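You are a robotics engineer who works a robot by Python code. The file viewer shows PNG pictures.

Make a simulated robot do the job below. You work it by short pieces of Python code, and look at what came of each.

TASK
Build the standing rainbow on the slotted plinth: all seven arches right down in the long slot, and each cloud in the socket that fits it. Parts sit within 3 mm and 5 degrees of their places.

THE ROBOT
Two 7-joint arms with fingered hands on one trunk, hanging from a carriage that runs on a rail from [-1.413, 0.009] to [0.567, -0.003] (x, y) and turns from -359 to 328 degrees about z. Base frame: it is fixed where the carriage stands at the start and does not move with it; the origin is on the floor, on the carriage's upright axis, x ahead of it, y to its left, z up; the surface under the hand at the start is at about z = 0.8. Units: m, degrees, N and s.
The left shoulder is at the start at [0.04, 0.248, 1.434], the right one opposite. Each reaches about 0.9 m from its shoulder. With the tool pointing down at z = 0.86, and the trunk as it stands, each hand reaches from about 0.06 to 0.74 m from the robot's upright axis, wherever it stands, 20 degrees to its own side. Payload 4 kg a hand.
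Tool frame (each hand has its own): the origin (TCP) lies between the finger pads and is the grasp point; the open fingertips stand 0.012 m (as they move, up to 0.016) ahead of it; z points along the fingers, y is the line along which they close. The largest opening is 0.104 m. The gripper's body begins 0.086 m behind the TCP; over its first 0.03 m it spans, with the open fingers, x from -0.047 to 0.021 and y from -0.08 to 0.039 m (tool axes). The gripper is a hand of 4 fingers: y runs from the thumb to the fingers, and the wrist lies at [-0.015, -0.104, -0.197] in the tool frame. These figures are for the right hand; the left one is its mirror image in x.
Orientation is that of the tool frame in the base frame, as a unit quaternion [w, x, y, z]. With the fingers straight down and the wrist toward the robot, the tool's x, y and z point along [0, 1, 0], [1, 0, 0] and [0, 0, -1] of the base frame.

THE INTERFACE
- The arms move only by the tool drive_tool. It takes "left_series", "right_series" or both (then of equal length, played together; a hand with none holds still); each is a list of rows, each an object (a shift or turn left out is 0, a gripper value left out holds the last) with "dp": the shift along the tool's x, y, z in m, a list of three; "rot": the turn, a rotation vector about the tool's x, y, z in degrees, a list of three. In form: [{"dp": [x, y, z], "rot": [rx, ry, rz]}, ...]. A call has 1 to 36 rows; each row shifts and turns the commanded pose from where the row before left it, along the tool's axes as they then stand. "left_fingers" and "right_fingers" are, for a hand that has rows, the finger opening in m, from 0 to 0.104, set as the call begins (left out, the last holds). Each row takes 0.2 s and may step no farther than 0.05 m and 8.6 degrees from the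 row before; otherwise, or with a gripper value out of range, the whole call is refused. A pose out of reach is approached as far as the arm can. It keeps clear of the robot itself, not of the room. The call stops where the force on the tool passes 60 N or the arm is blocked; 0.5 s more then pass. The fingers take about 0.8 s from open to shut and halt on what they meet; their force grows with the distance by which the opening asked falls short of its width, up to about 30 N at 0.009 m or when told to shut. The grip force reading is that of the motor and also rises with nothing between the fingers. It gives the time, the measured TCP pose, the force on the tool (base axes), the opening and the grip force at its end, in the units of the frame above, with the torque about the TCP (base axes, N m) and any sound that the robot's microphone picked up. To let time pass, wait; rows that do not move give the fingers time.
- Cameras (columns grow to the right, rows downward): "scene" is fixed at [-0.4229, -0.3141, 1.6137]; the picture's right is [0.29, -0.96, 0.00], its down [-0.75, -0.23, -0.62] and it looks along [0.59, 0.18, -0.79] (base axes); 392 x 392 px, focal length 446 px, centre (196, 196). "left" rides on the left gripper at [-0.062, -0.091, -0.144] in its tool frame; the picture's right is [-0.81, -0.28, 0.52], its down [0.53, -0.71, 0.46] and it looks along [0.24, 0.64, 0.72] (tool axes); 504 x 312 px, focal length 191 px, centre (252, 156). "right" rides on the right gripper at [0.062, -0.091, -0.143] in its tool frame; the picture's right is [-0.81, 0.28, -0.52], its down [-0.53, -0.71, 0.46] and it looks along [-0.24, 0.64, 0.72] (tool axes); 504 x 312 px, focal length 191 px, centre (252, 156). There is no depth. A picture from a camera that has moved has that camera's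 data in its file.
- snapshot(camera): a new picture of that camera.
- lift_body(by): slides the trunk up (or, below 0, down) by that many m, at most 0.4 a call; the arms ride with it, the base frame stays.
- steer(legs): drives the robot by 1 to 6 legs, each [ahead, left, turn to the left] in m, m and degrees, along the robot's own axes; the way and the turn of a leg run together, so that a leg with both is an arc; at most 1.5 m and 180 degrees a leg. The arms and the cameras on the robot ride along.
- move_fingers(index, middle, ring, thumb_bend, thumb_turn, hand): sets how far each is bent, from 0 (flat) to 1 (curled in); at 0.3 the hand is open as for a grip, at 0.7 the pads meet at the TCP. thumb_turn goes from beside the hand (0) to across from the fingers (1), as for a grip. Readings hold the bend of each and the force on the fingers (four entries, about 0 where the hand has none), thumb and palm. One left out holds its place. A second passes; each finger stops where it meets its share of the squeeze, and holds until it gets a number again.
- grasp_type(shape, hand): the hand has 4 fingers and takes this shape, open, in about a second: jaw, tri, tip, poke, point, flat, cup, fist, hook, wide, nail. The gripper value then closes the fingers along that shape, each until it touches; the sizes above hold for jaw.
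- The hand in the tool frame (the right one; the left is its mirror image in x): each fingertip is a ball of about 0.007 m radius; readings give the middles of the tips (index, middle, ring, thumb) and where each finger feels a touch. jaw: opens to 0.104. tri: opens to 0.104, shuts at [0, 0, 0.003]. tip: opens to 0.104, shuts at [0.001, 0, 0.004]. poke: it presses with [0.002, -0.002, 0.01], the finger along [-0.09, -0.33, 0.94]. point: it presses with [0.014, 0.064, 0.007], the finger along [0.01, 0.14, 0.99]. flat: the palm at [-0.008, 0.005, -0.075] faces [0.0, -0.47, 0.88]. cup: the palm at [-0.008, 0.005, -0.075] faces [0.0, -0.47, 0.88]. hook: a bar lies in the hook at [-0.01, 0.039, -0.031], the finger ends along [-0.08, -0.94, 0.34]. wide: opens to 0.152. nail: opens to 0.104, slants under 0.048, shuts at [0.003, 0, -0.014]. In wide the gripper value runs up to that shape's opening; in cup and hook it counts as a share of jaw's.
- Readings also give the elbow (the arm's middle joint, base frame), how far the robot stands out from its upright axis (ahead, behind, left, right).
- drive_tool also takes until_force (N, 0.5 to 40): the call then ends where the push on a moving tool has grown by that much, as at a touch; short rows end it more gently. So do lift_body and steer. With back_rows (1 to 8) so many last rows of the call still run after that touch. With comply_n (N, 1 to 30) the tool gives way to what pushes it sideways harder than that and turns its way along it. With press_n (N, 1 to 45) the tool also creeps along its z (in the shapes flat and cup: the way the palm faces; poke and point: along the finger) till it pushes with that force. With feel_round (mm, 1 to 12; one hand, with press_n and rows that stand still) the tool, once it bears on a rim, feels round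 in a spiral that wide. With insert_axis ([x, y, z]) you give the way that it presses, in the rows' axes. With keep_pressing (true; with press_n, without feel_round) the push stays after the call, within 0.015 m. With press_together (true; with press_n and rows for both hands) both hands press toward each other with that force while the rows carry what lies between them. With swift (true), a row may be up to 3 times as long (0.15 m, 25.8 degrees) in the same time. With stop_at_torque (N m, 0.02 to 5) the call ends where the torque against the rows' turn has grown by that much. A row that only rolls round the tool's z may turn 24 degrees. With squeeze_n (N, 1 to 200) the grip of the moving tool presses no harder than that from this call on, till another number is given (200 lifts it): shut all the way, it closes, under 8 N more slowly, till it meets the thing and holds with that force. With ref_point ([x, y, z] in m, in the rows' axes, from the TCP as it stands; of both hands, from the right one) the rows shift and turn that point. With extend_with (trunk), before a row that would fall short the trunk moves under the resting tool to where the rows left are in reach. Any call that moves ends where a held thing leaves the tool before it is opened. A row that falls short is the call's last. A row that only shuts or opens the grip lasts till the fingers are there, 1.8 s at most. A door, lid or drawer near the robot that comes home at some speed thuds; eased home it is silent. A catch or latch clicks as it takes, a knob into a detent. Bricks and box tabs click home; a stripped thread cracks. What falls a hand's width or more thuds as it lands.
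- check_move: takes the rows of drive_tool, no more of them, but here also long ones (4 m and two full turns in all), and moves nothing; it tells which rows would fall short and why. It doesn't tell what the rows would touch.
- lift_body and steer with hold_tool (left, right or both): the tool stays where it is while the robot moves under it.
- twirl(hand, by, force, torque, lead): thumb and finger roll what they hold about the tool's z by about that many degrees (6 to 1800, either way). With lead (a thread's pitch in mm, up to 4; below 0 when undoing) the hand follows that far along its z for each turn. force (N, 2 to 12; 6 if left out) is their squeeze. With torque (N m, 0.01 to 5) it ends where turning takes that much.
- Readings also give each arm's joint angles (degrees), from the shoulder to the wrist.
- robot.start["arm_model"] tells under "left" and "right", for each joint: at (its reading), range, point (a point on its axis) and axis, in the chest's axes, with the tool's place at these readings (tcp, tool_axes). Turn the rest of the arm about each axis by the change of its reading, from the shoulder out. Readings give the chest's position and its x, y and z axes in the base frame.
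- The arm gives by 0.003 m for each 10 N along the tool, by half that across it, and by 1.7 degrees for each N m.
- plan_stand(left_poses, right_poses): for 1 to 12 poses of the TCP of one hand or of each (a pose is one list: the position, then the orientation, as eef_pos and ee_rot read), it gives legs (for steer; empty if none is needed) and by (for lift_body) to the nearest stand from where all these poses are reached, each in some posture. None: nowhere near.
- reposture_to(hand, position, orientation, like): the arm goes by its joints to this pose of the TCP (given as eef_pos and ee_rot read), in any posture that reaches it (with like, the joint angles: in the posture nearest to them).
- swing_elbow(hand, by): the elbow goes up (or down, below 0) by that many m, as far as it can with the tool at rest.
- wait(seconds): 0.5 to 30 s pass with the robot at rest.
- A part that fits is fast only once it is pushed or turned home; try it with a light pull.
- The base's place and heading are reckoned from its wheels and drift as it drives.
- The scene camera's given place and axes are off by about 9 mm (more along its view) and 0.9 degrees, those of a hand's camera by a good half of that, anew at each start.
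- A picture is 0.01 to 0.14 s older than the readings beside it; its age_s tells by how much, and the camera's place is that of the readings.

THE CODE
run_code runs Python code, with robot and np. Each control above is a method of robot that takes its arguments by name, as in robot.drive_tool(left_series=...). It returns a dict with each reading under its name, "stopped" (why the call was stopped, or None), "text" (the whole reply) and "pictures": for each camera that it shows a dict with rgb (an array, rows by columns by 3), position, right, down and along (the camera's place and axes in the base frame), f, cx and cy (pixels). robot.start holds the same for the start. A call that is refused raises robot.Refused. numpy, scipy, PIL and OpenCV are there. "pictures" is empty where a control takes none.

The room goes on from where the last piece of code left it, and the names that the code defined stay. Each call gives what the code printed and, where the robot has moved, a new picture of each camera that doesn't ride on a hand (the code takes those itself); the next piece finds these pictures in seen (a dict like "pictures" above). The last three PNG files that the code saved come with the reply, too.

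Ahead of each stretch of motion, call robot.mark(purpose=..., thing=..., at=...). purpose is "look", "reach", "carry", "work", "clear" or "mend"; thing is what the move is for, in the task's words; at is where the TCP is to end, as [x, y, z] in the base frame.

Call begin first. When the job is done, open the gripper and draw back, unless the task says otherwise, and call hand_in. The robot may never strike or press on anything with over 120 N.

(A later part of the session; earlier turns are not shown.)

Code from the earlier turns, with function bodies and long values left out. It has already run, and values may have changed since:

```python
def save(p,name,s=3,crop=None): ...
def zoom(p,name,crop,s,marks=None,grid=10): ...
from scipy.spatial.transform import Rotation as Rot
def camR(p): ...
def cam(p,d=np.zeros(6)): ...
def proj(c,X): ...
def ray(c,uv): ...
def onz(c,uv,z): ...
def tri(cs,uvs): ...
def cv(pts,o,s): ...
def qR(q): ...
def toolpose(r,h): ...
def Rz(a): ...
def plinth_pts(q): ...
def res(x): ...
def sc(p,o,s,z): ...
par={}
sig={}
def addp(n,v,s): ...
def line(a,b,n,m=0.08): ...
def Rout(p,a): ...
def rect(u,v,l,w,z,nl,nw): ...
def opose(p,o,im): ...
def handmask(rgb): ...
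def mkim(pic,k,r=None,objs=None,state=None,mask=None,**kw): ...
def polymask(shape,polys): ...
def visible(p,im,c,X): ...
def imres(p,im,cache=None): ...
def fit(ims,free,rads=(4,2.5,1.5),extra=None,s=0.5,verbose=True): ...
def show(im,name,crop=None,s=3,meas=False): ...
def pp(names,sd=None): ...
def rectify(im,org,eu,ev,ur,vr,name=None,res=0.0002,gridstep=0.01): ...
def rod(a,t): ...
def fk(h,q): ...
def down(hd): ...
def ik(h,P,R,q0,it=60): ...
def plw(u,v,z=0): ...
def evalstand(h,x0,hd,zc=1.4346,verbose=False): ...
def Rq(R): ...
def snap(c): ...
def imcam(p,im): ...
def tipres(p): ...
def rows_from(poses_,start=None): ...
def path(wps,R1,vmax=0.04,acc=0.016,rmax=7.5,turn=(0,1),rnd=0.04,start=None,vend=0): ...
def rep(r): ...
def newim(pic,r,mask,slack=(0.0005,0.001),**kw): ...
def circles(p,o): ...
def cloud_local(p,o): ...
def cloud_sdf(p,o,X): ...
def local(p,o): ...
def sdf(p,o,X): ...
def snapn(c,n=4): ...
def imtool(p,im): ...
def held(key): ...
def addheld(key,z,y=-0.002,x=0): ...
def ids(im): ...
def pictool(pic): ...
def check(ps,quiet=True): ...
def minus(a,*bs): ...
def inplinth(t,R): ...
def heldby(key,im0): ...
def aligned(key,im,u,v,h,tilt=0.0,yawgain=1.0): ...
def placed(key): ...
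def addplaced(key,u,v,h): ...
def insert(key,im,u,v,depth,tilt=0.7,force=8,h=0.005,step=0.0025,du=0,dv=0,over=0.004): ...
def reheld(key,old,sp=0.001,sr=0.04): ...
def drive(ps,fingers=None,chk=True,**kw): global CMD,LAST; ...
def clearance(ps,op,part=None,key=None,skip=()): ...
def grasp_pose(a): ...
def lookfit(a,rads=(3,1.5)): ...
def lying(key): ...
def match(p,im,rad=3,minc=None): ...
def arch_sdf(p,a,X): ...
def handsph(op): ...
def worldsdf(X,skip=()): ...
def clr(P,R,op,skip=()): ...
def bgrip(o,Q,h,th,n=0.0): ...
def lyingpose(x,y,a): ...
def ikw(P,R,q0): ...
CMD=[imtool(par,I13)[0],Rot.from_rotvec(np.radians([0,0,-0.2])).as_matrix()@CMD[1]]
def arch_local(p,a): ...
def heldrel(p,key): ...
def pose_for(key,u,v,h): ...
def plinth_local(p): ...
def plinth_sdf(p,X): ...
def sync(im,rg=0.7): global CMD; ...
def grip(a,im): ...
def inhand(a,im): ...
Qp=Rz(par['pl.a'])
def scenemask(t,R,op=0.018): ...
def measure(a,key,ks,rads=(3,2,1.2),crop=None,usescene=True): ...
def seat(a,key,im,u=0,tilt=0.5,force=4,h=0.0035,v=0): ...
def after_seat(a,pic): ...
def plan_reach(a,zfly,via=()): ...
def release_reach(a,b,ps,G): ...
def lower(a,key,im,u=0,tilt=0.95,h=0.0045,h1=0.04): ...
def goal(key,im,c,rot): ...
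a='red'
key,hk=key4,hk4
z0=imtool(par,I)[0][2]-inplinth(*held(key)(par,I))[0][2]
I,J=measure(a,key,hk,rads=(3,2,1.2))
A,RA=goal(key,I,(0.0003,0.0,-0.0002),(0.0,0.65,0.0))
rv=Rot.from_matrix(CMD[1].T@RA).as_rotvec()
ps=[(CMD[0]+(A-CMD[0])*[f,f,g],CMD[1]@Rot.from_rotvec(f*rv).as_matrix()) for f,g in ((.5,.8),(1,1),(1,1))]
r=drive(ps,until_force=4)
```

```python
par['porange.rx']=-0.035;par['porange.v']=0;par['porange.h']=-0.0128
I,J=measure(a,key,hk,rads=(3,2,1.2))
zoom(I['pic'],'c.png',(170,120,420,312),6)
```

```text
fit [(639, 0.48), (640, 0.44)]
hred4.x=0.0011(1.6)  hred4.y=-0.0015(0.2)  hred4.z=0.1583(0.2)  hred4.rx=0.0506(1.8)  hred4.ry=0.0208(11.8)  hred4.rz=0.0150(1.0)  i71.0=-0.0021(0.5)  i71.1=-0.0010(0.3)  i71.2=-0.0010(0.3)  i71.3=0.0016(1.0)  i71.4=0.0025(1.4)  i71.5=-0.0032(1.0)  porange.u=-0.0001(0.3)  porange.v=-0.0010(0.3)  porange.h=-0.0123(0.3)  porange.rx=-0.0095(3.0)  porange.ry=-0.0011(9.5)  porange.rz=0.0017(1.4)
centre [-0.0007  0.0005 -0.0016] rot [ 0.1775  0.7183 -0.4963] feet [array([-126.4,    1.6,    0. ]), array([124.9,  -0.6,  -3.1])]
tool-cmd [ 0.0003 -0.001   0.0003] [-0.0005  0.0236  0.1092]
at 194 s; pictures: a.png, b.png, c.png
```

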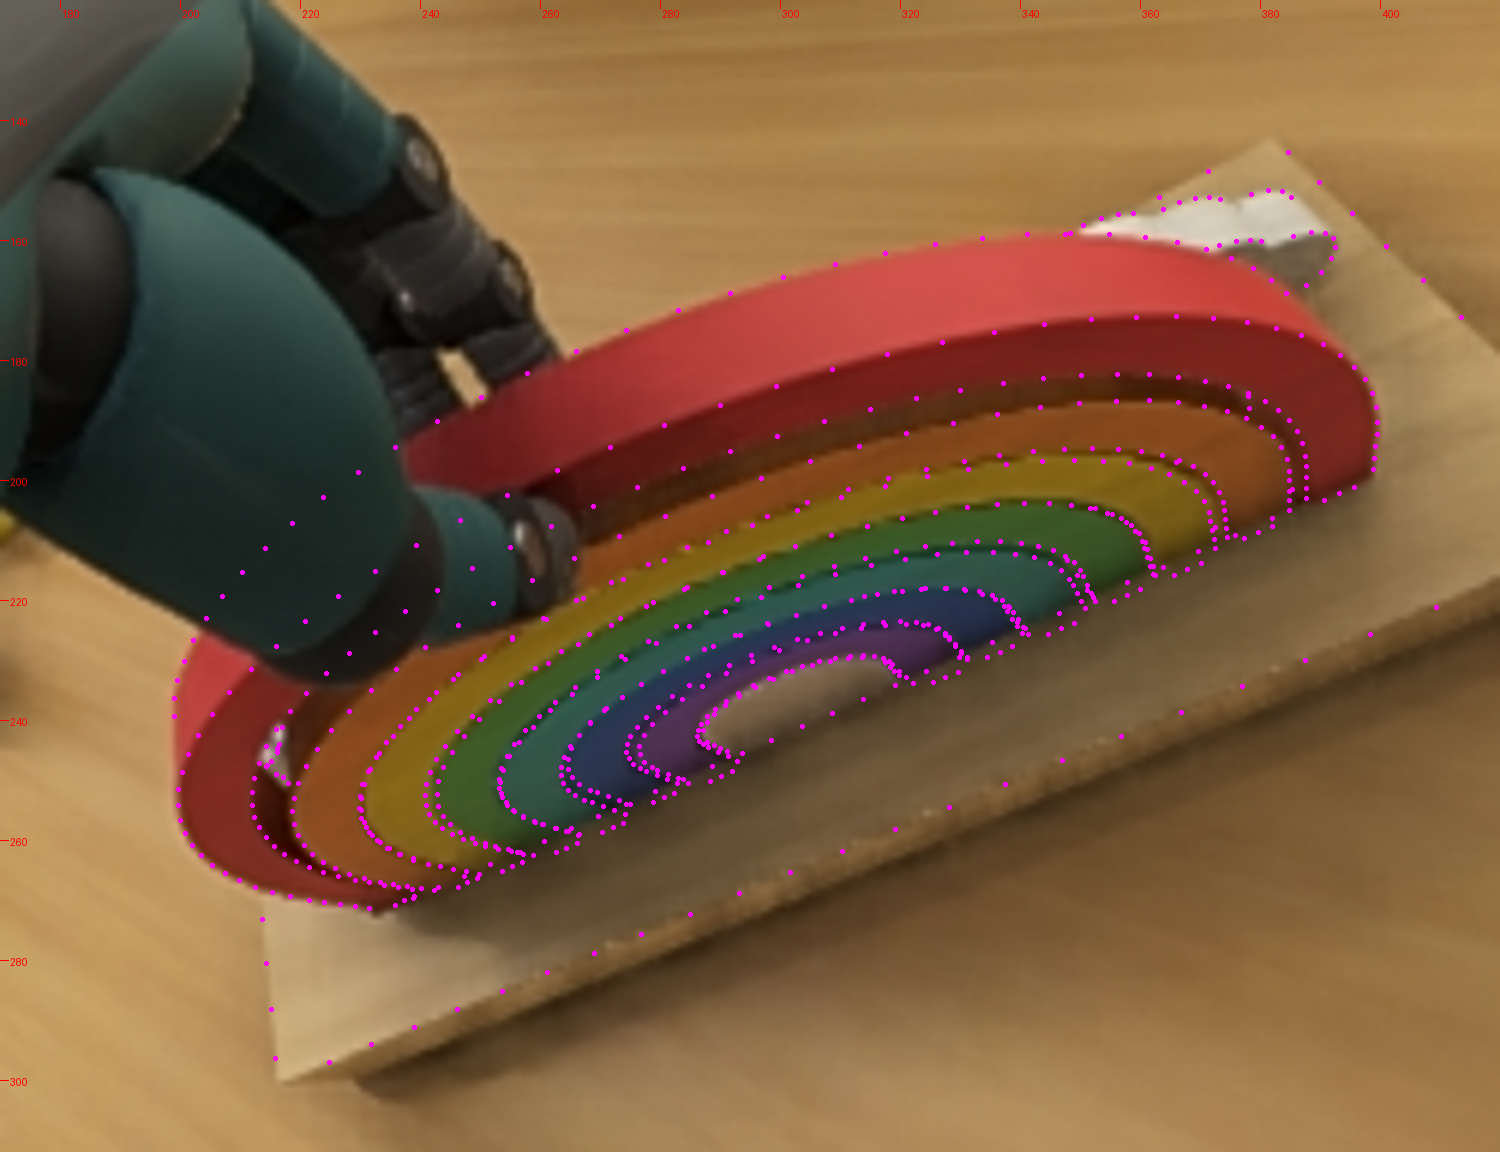

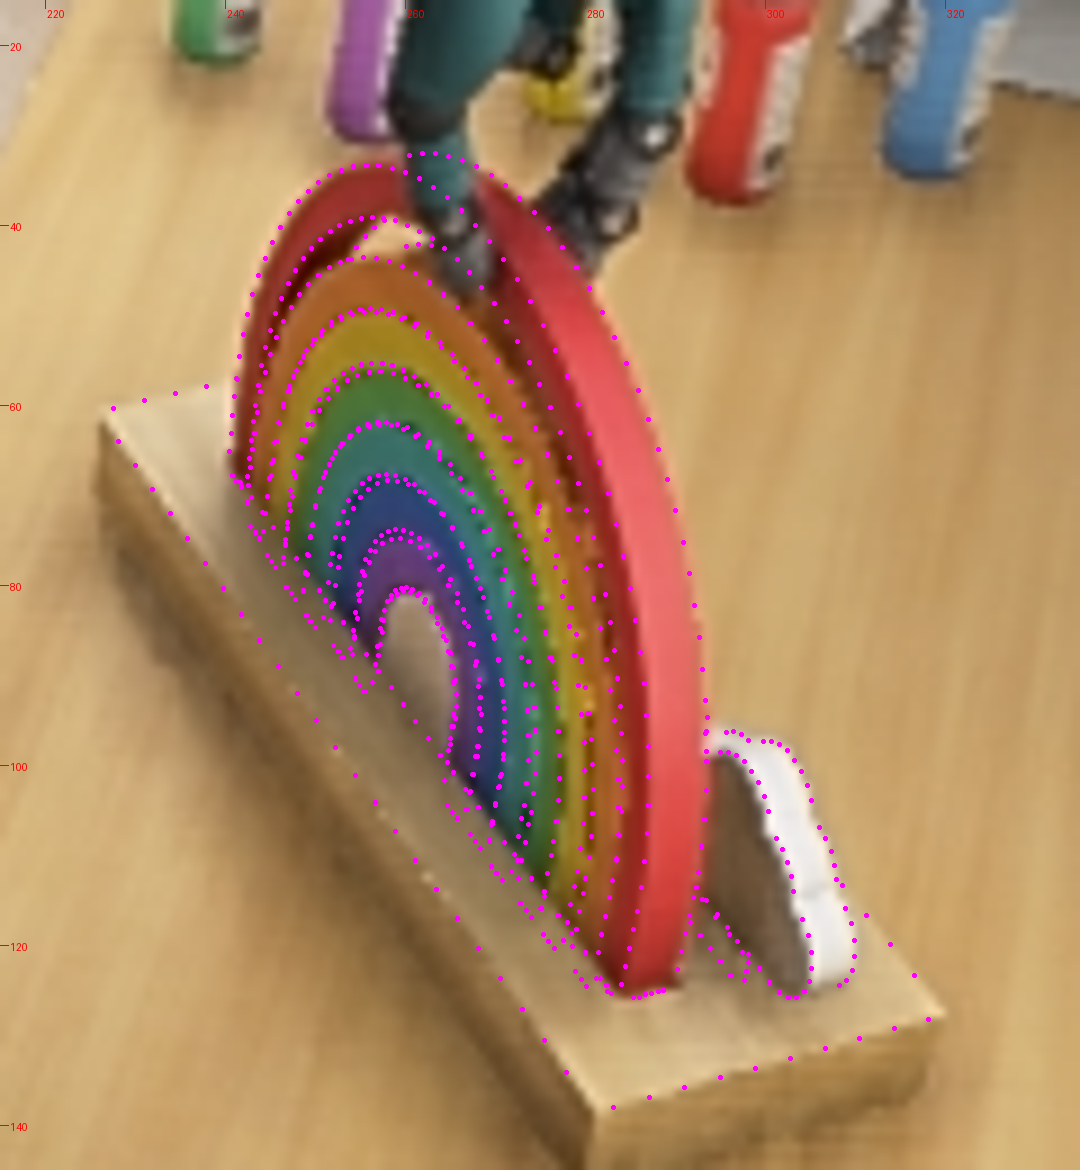

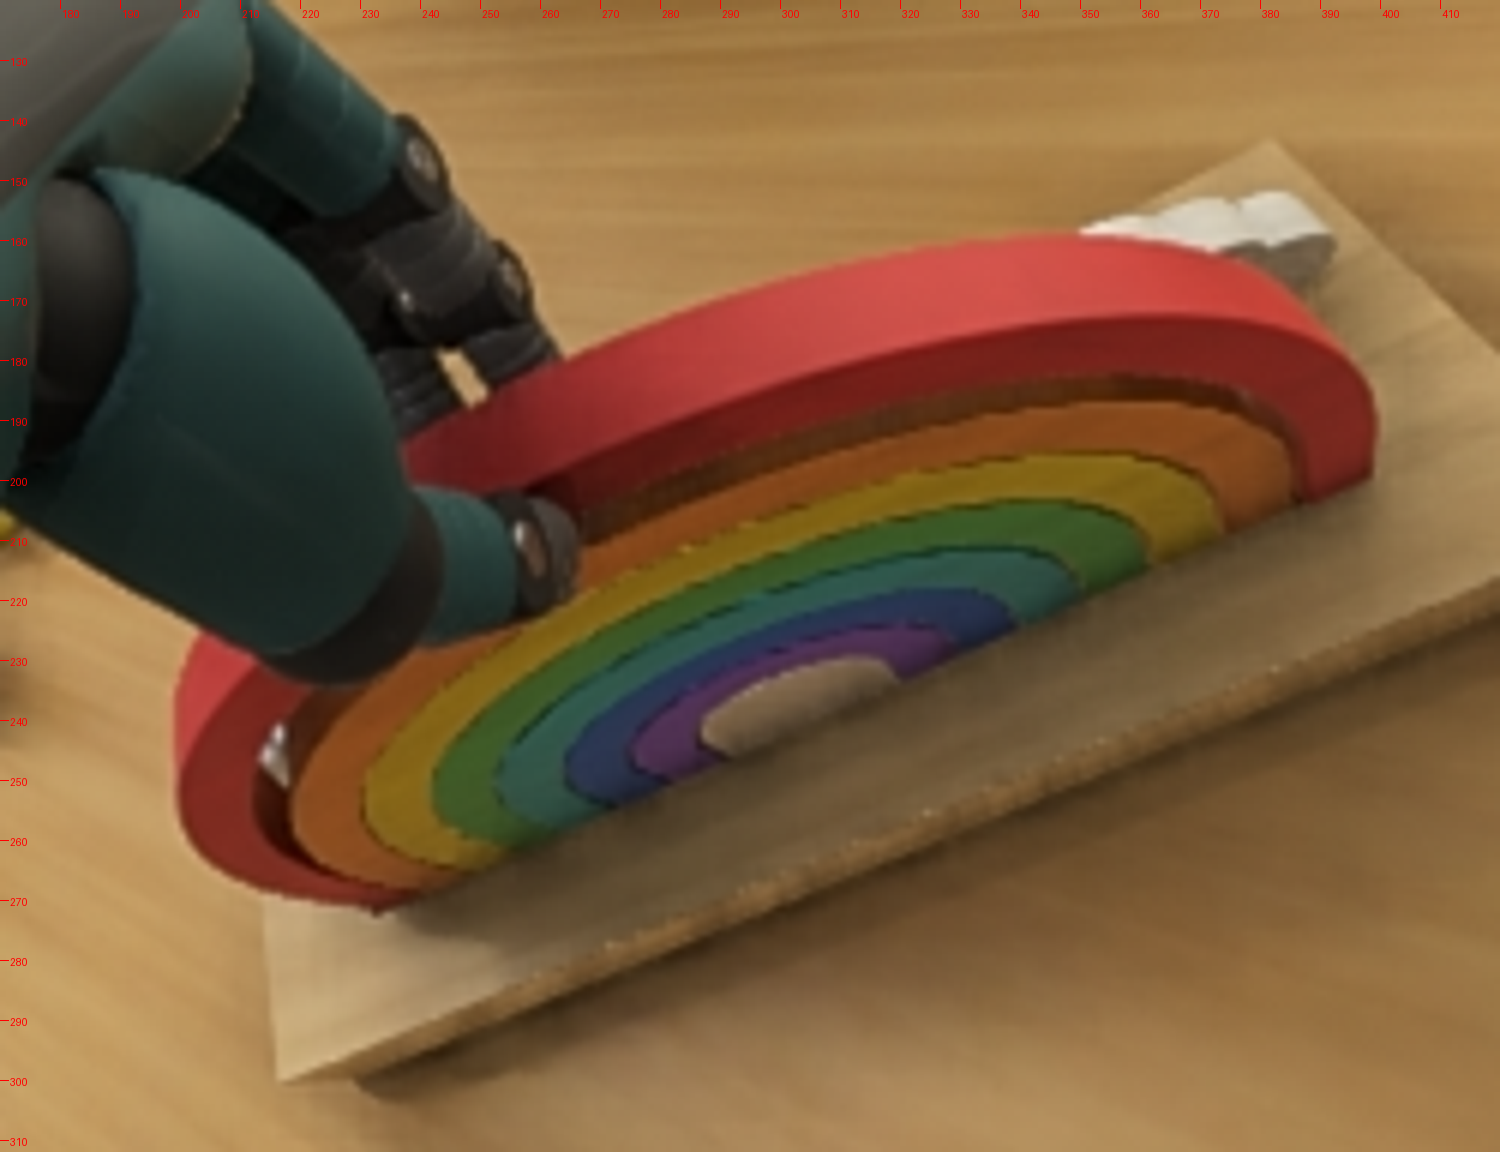

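```python
r=drive([(CMD[0]+[0,0,0.0014]+Qp[:,0]*0.0004,CMD[1])]*2,until_force=4)
print(r['left_fingertips'])
```

```text
t 194.8 stop None pos [ 0.5574 -0.2392  0.9911] err mm [-2.2 -1.9 -0.9] rot err [-0.03  0.02 -0.03] F [0.0, -0.1, -1.3] M [0.01, 0.01, -0.01] w 0.0091 g 12.2 [9.3, 3.2, 0.1, 0.0, 12.6, 0.0]
["left joints allow a turn about the tool's z of: [160.0, -190.0]"]
[[-0.008, 0.0099, 0.005], [0.0095, 0.011, 0.0035], [0.0248, -0.0037, -0.066], [-0.0001, -0.0167, 0.0033]]
at 195 s; pictures: scene
```

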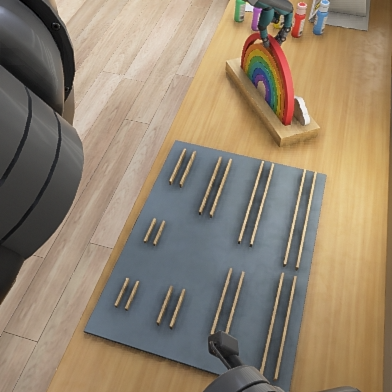

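```python
I,J=measure(a,key,hk,rads=(3,2,1.2))
zoom(I['pic'],'c.png',(340,150,420,230),14)
```

```text
fit [(641, 0.46), (646, 0.44)]
hred4.x=-0.0000(1.6)  hred4.y=-0.0016(0.2)  hred4.z=0.1583(0.2)  hred4.rx=0.0432(1.8)  hred4.ry=0.0289(12.1)  hred4.rz=0.0077(1.0)  i72.0=-0.0023(0.4)  i72.1=-0.0007(0.3)  i72.2=-0.0013(0.3)  i72.3=0.0025(1.0)  i72.4=0.0023(1.4)  i72.5=-0.0035(1.0)  porange.u=-0.0004(0.3)  porange.v=-0.0005(0.3)  porange.h=-0.0127(0.3)  porange.rx=-0.0025(2.9)  porange.ry=-0.0001(9.6)  porange.rz=0.0002(1.4)
centre [-0.0004 -0.0005 -0.0008] rot [-0.3235  0.243  -0.046 ] feet [array([-126.1,   -0.4,   -0.2]), array([125.2,  -0.6,  -1.3])]
tool-cmd [-0.0001 -0.0009 -0.0003] [-0.0576 -0.0429  0.1297]
at 195 s; pictures: a.png, b.png, c.png
```

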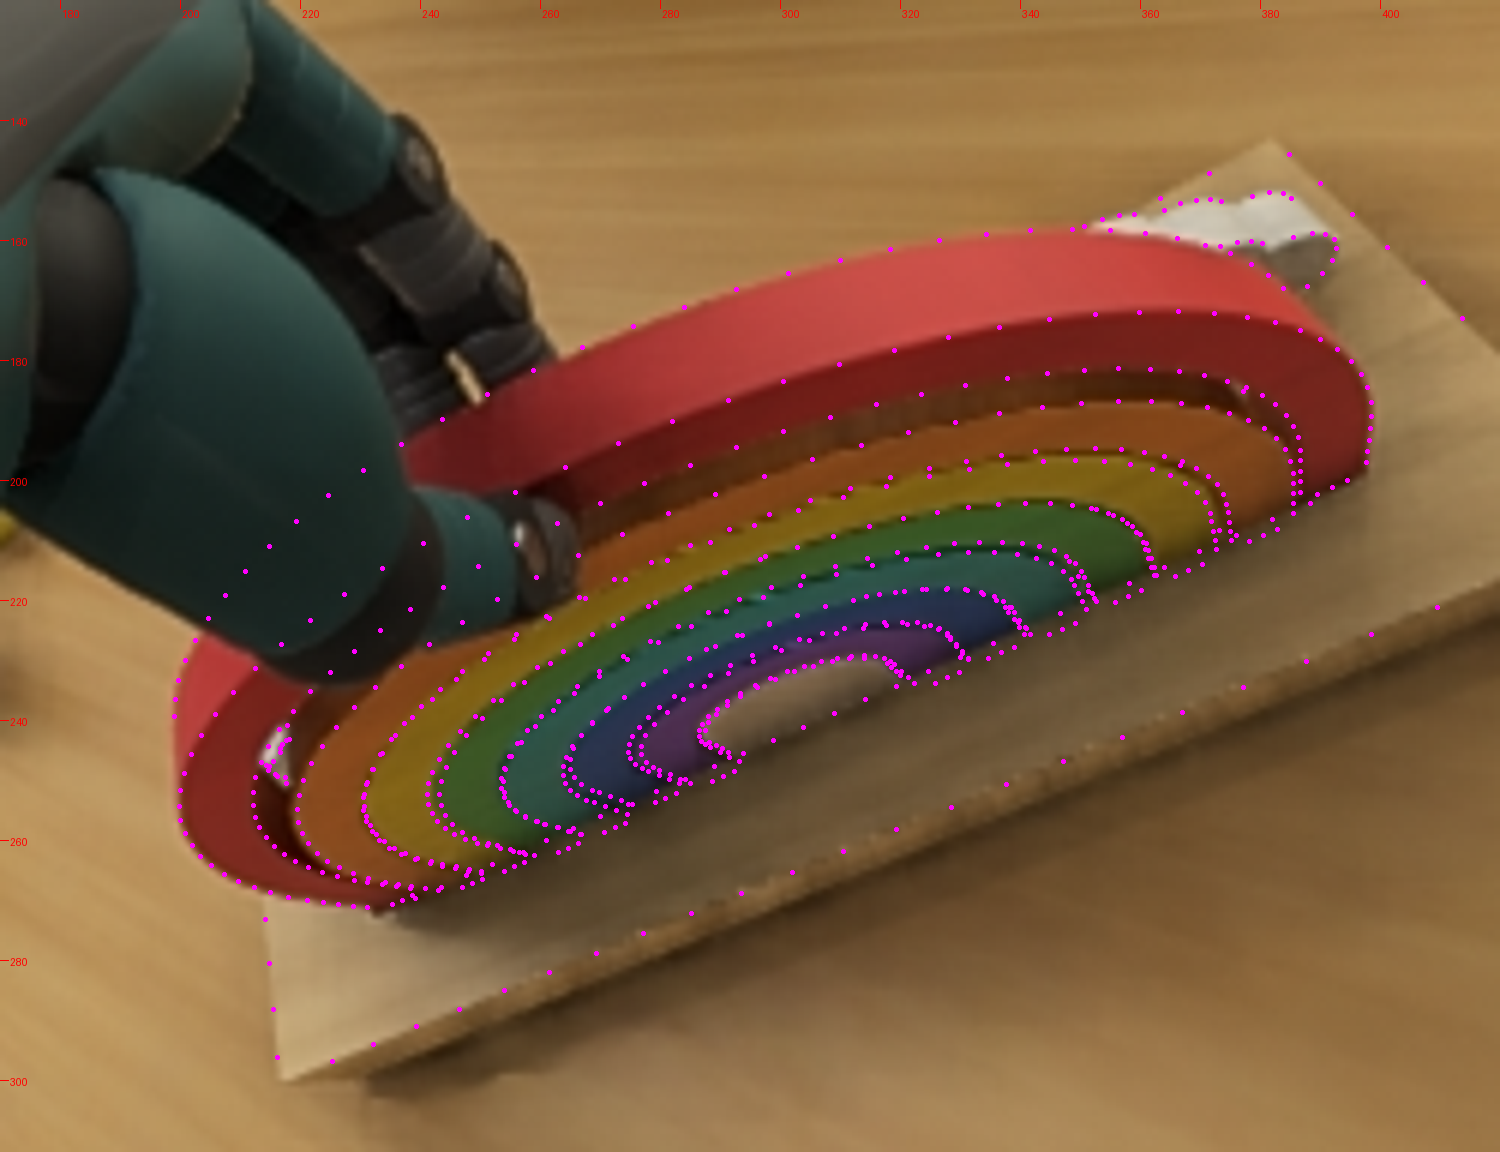

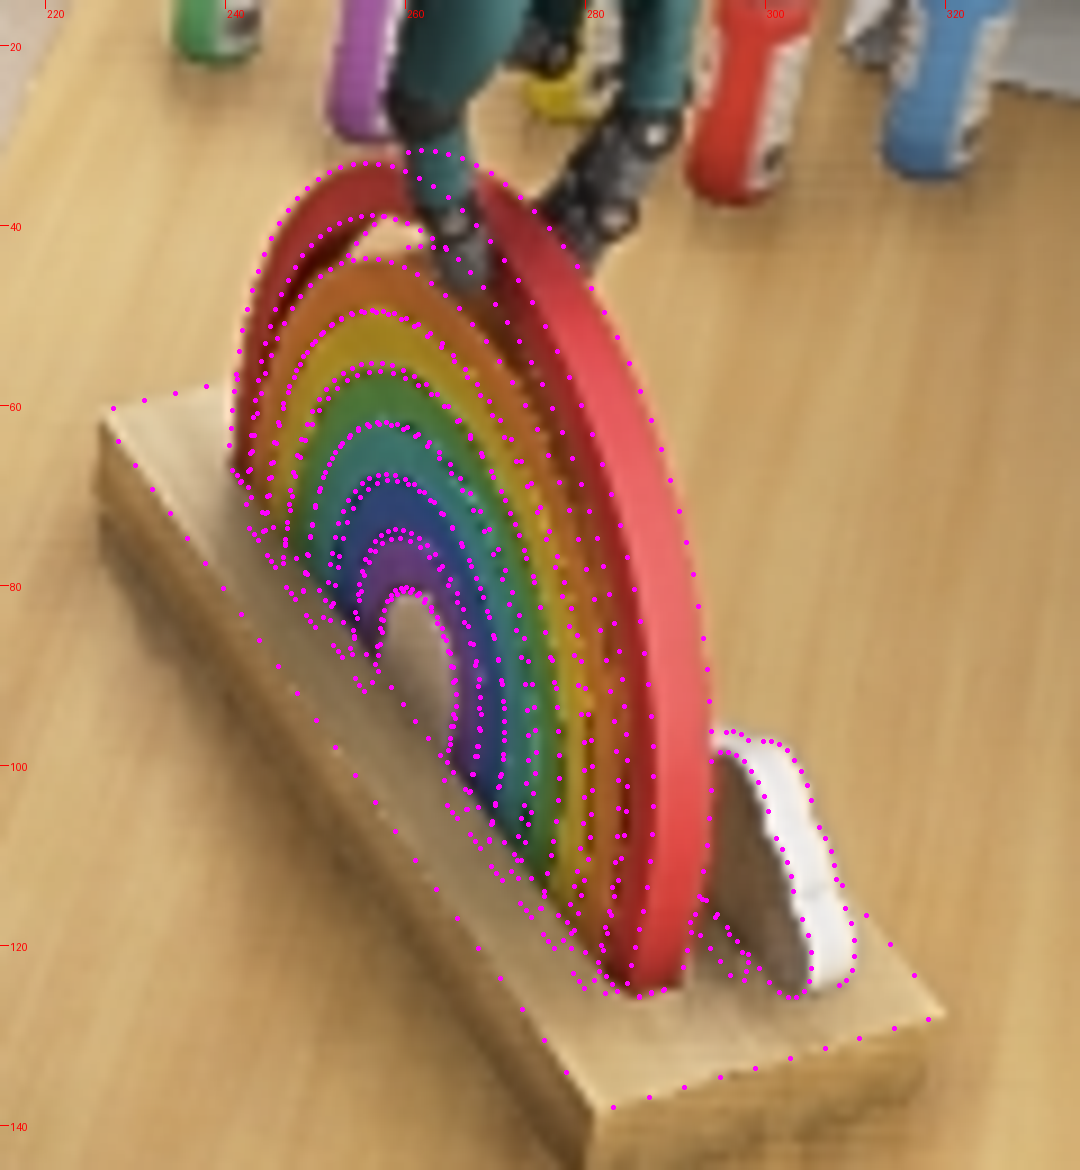

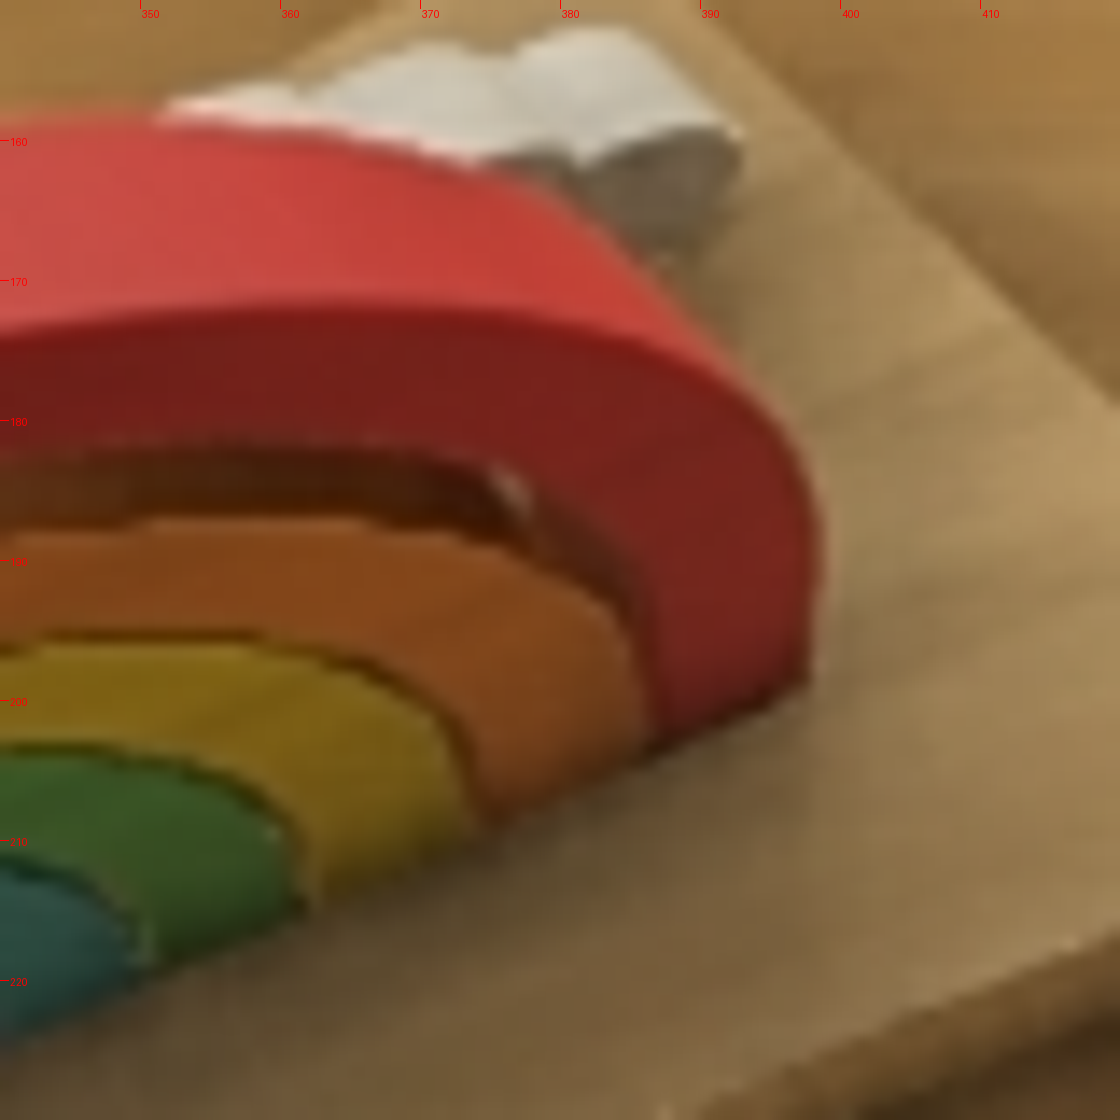

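```python
robot.mark(purpose='carry',thing='red arch',at=(CMD[0]-[0,0,0.0127]).tolist())
z0=pictool(I['pic'])[0][2]-inplinth(*held(key)(par,I))[0][2]
A=CMD[0]+Qp@np.array([0.0003,0.0002,0])
ps=[(A-[0,0,d],CMD[1]) for d in (0.001,0.0025,0.004,0.006,0.008,0.010,0.012,0.014,0.016,0.018)]
r=drive(ps,until_force=3.5)
pic=snapn('left');scn=snapn('scene')
print('depth',z0-pictool(pic)[0][2],r['left_fingertips'],r.get('left_touch'))
zoom(pic,'a.png',(170,120,420,312),6);zoom(scn,'b.png',(215,15,335,145),9)
```

```text
t 196.6 stop stopped in row 7 (left hand): the force on the tool changed by as much as was asked; the commanded pose now lies on the row's line, as far along as the tool got pos [ 0.5593 -0.2387  0.988 ] err mm [-0.  -0.3  0.5] rot err [ 0.15 -0.15  0.08] F [1.1, 1.3, 1.5] M [-0.01, -0.01, 0.0] w 0.0092 g 12.0 [9.9, 3.2, 0.1, 0.1, 13.2, 0.0]
["left joints allow a turn about the tool's z of: [160.0, -190.0]", "stopped in row 7 (left hand): the force on the tool changed by as much as was asked; the commanded pose now lies on the row's line, as far along as the tool got"]
depth 0.0031426760925956643 [[-0.008, 0.0099, 0.005], [0.0095, 0.011, 0.0035], [0.0248, -0.0037, -0.066], [-0.0001, -0.0167, 0.0033]] [[-0.0076, 0.006, 0.0037], [0.0091, 0.0062, 0.0042], None, [0.0006, -0.0117, 0.004]]
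at 197 s; pictures: scene, a.png, b.png
```

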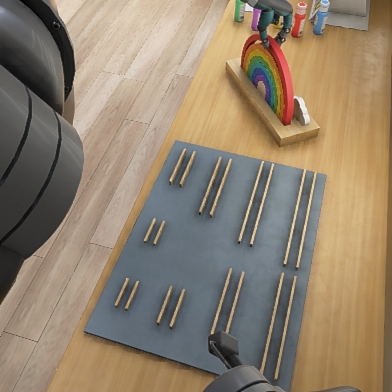

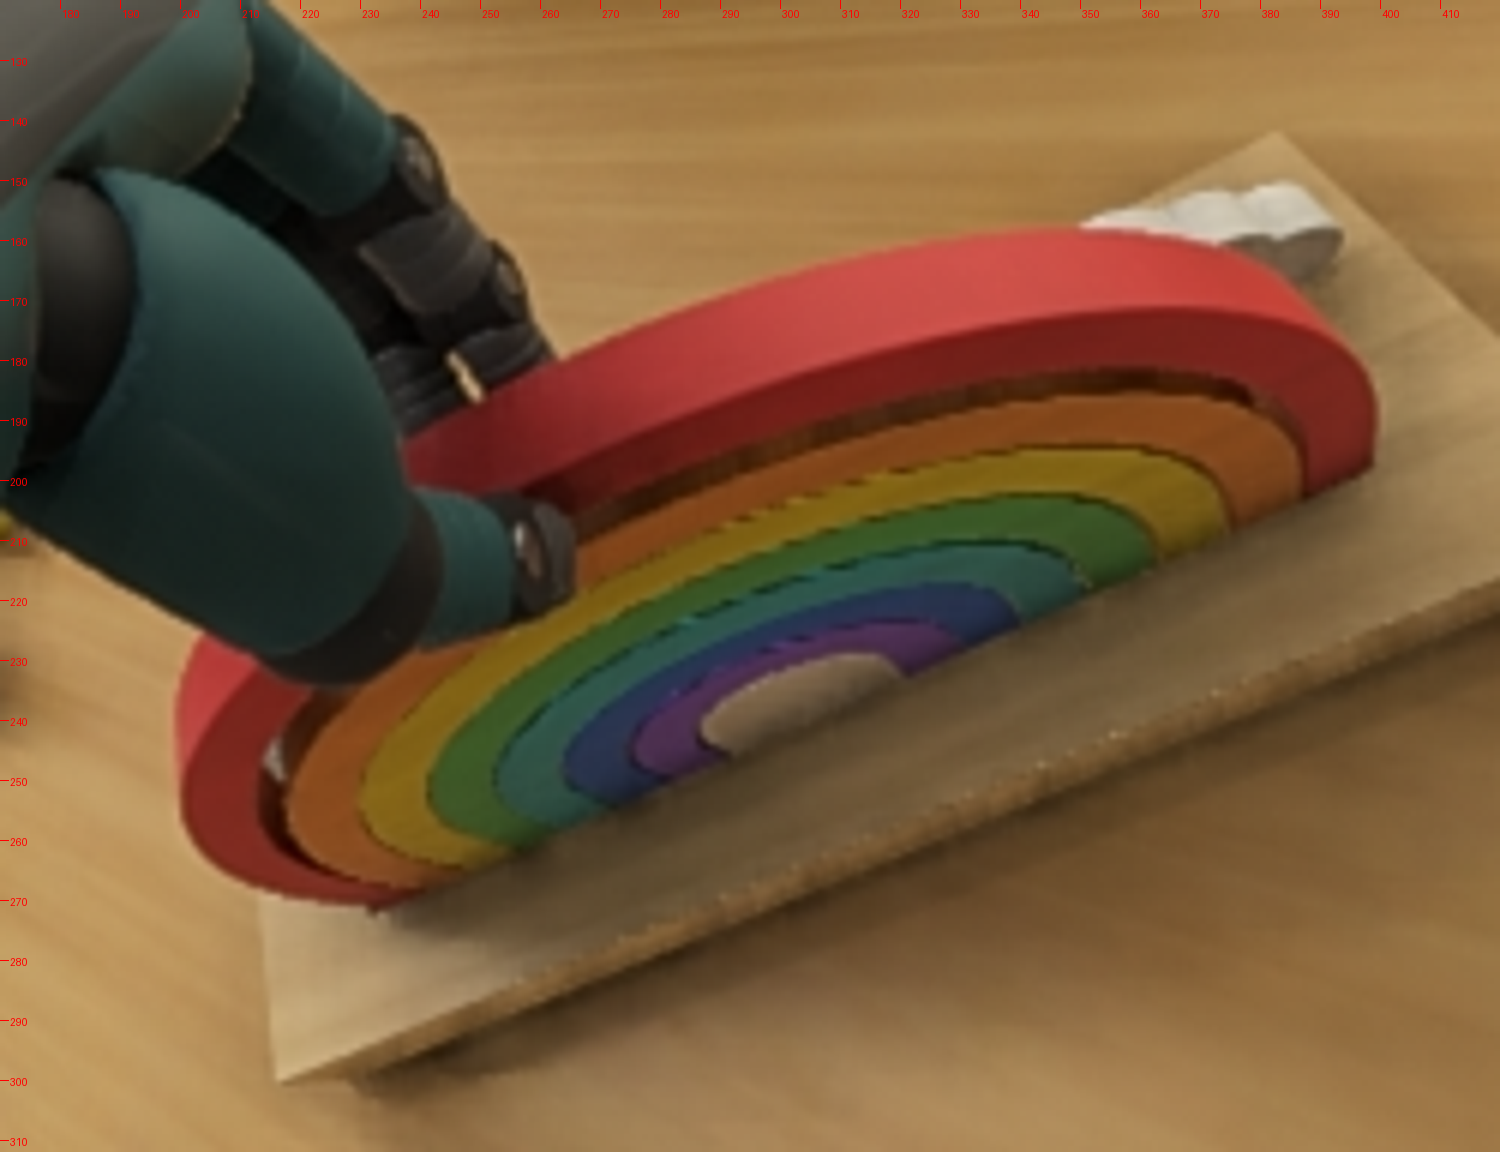

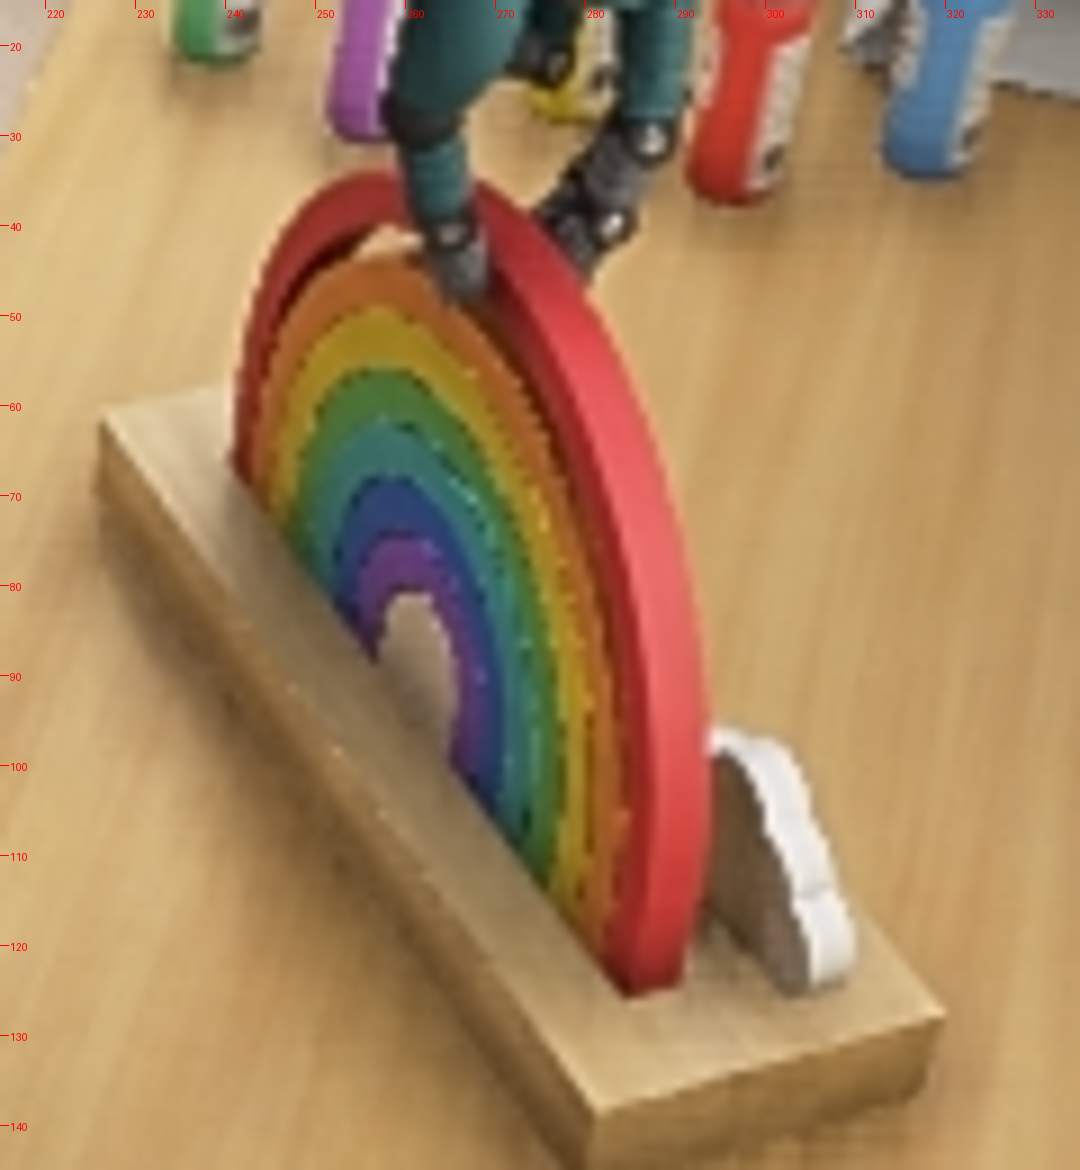

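```python
sig[key+'.x']=(0.0007,0.0007)
I,J=measure(a,key,hk,rads=(3,2,1.2))
zoom(I['pic'],'c.png',(360,170,410,220),22)
```

```text
fit [(636, 0.47), (645, 0.45)]
hred4.x=0.0006(0.7)  hred4.y=-0.0017(0.2)  hred4.z=0.1581(0.2)  hred4.rx=0.0457(1.8)  hred4.ry=0.0178(5.2)  hred4.rz=0.0085(0.9)  i73.0=-0.0020(0.5)  i73.1=-0.0004(0.3)  i73.2=-0.0004(0.3)  i73.3=0.0007(1.0)  i73.4=0.0005(1.5)  i73.5=-0.0037(1.0)  porange.u=-0.0005(0.3)  porange.v=-0.0004(0.3)  porange.h=-0.0128(0.4)  porange.rx=-0.0024(2.9)  porange.ry=-0.0001(9.5)  porange.rz=0.0002(1.4)
centre [-0.0006 -0.0004 -0.0038] rot [-0.1638  0.8775 -0.117 ] feet [array([-126.3,   -0.1,   -1.8]), array([125.1,  -0.6,  -5.7])]
tool-cmd [0.0012 0.0005 0.0009] [-0.0367 -0.029   0.119 ]
at 197 s; pictures: a.png, b.png, c.png
```

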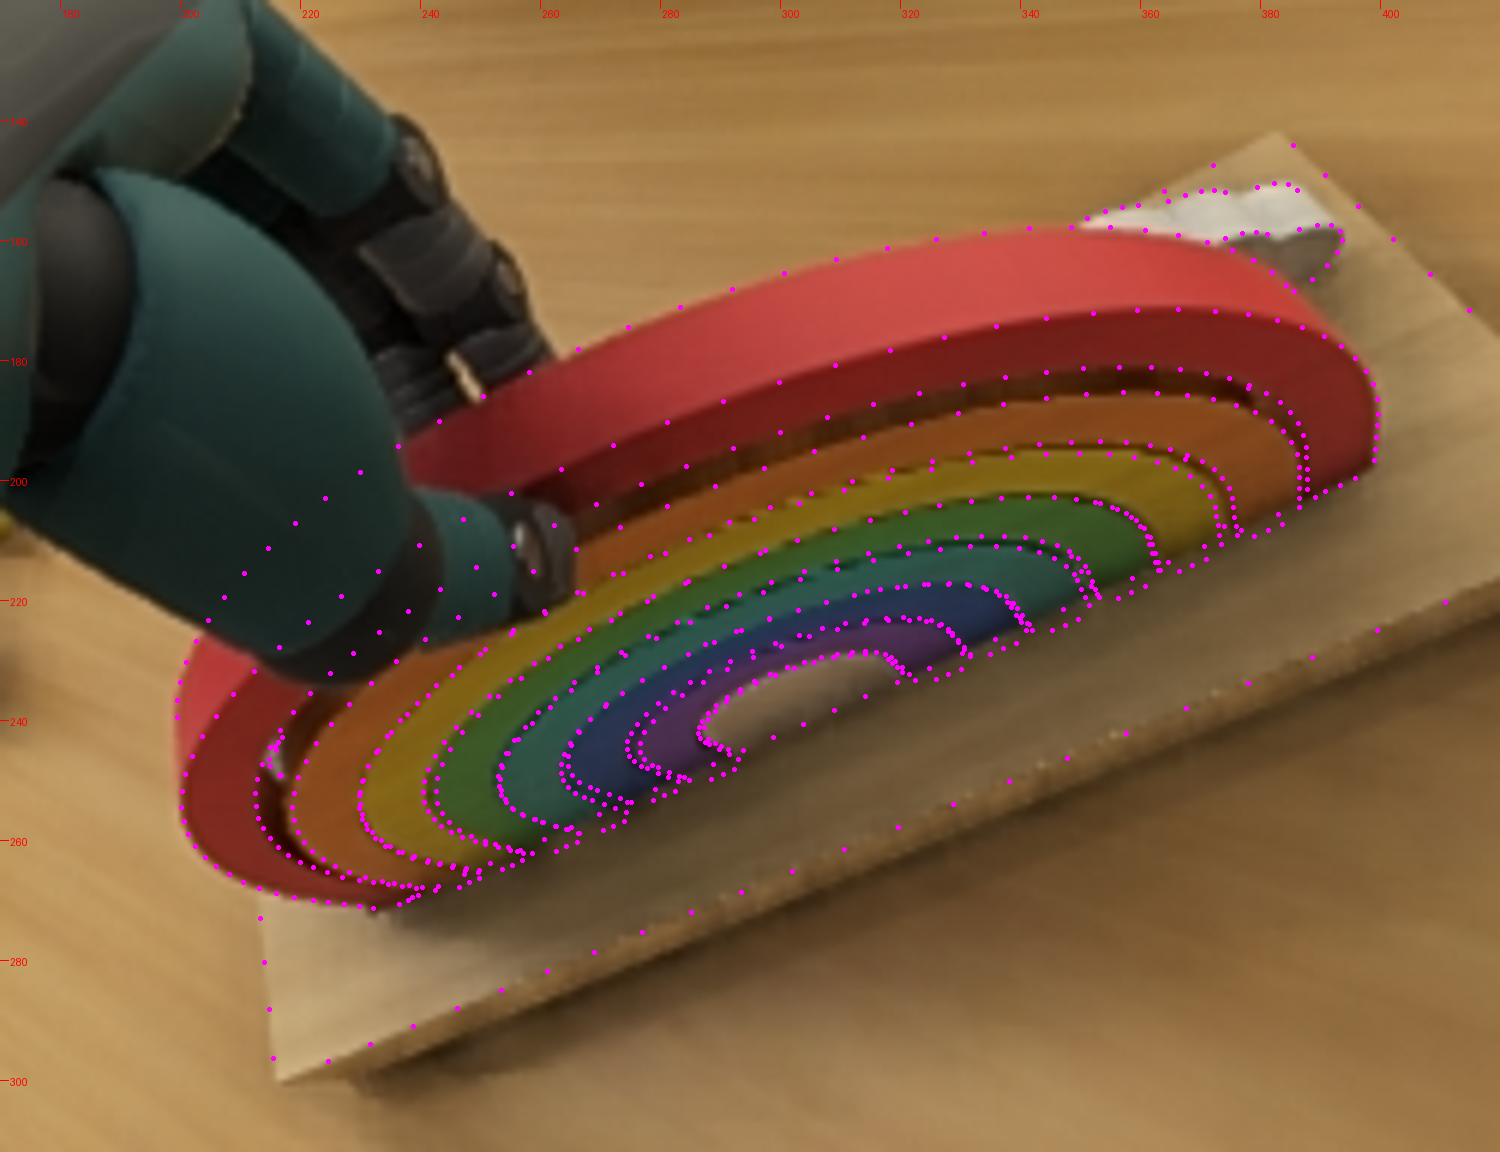

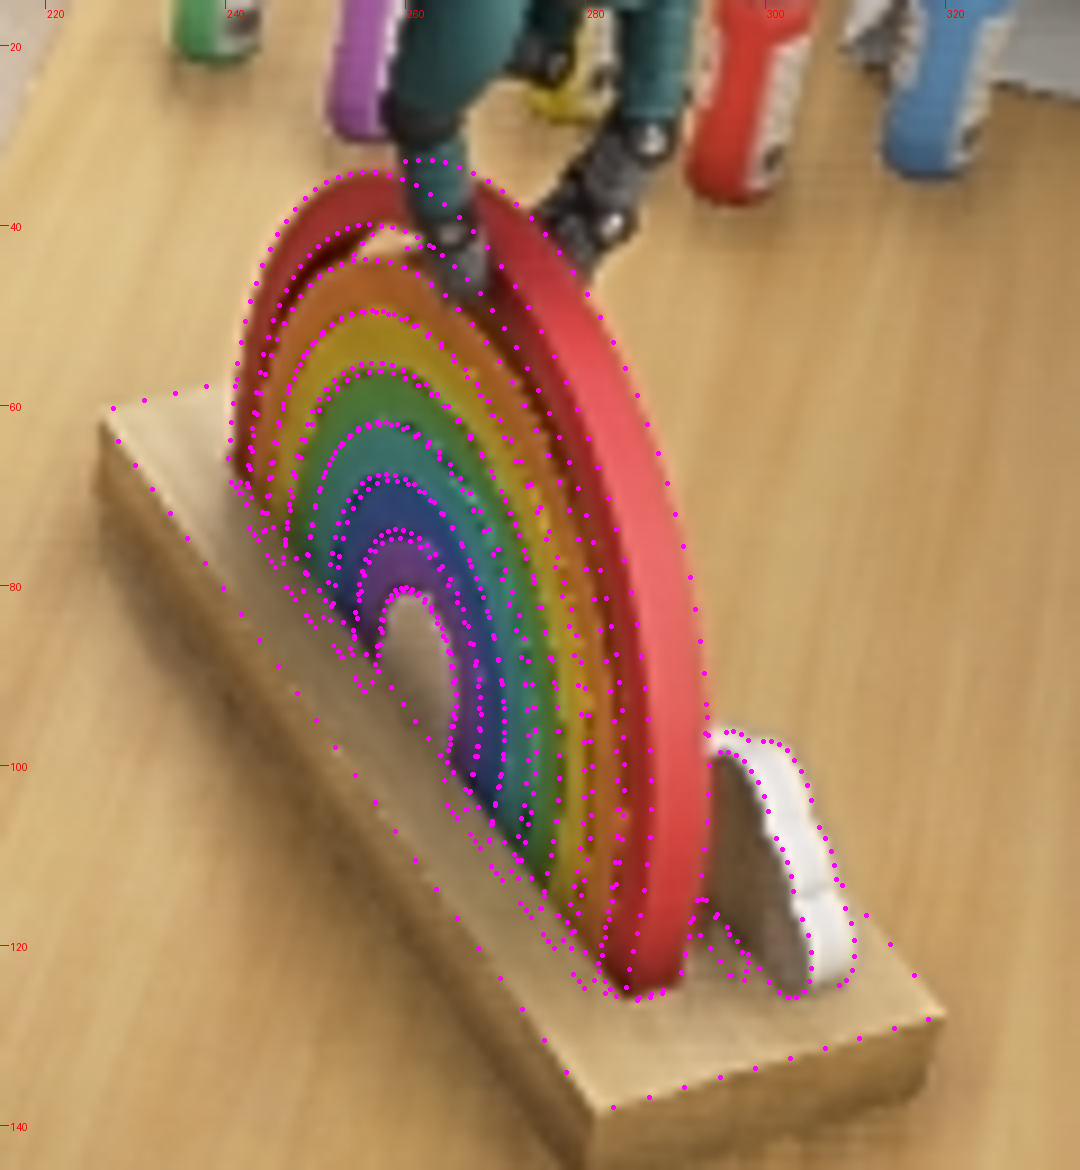

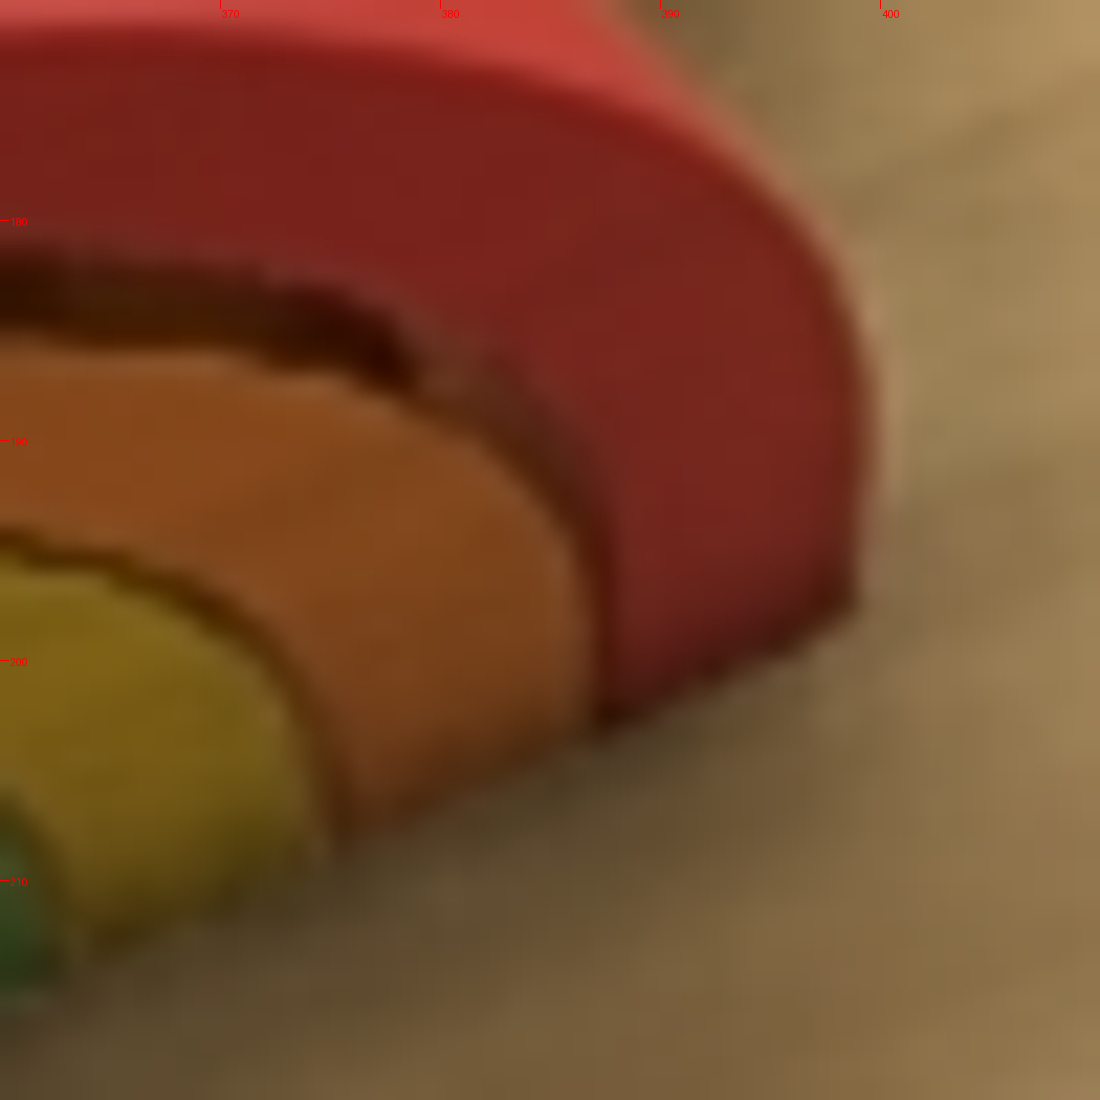

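```python
robot.mark(purpose='mend',thing='red arch',at=(CMD[0]+[0,0,0.003]).tolist())
par[key+'.x']=0.0006;par[key+'.ry']=0.0253;par[key+'.rx']=0.0435;par[key+'.rz']=0.0077
A,RA=goal(key,I,(0.0015,-0.0001,-0.0005),(-0.15,0.55,0.0))
rv=Rot.from_matrix(CMD[1].T@RA).as_rotvec()
print(Qp.T@(A-CMD[0]),np.degrees(Qp.T@CMD[1]@rv))
ps=[(CMD[0]+(A-CMD[0])*[f,f,g],CMD[1]@Rot.from_rotvec(f*rv).as_matrix()) for f,g in ((.5,.8),(1,1),(1,1))]
r=drive(ps)
print(r['left_fingertips'])
```

```text
[0.0012 0.0002 0.0033] [0.1346 0.1019 0.0577]
t 197.6 stop None pos [ 0.5584 -0.2369  0.99  ] err mm [-1.7  0.6 -0.8] rot err [0.03 0.26 0.01] F [0.1, 0.3, -0.2] M [-0.02, 0.02, 0.0] w 0.0092 g 12.2 [9.3, 3.4, 0.1, 0.1, 12.8, 0.0]
["left joints allow a turn about the tool's z of: [160.0, -190.0]"]
[[-0.008, 0.0099, 0.005], [0.0095, 0.011, 0.0035], [0.0248, -0.0037, -0.066], [-0.0001, -0.0167, 0.0033]]
at 198 s; pictures: scene
```

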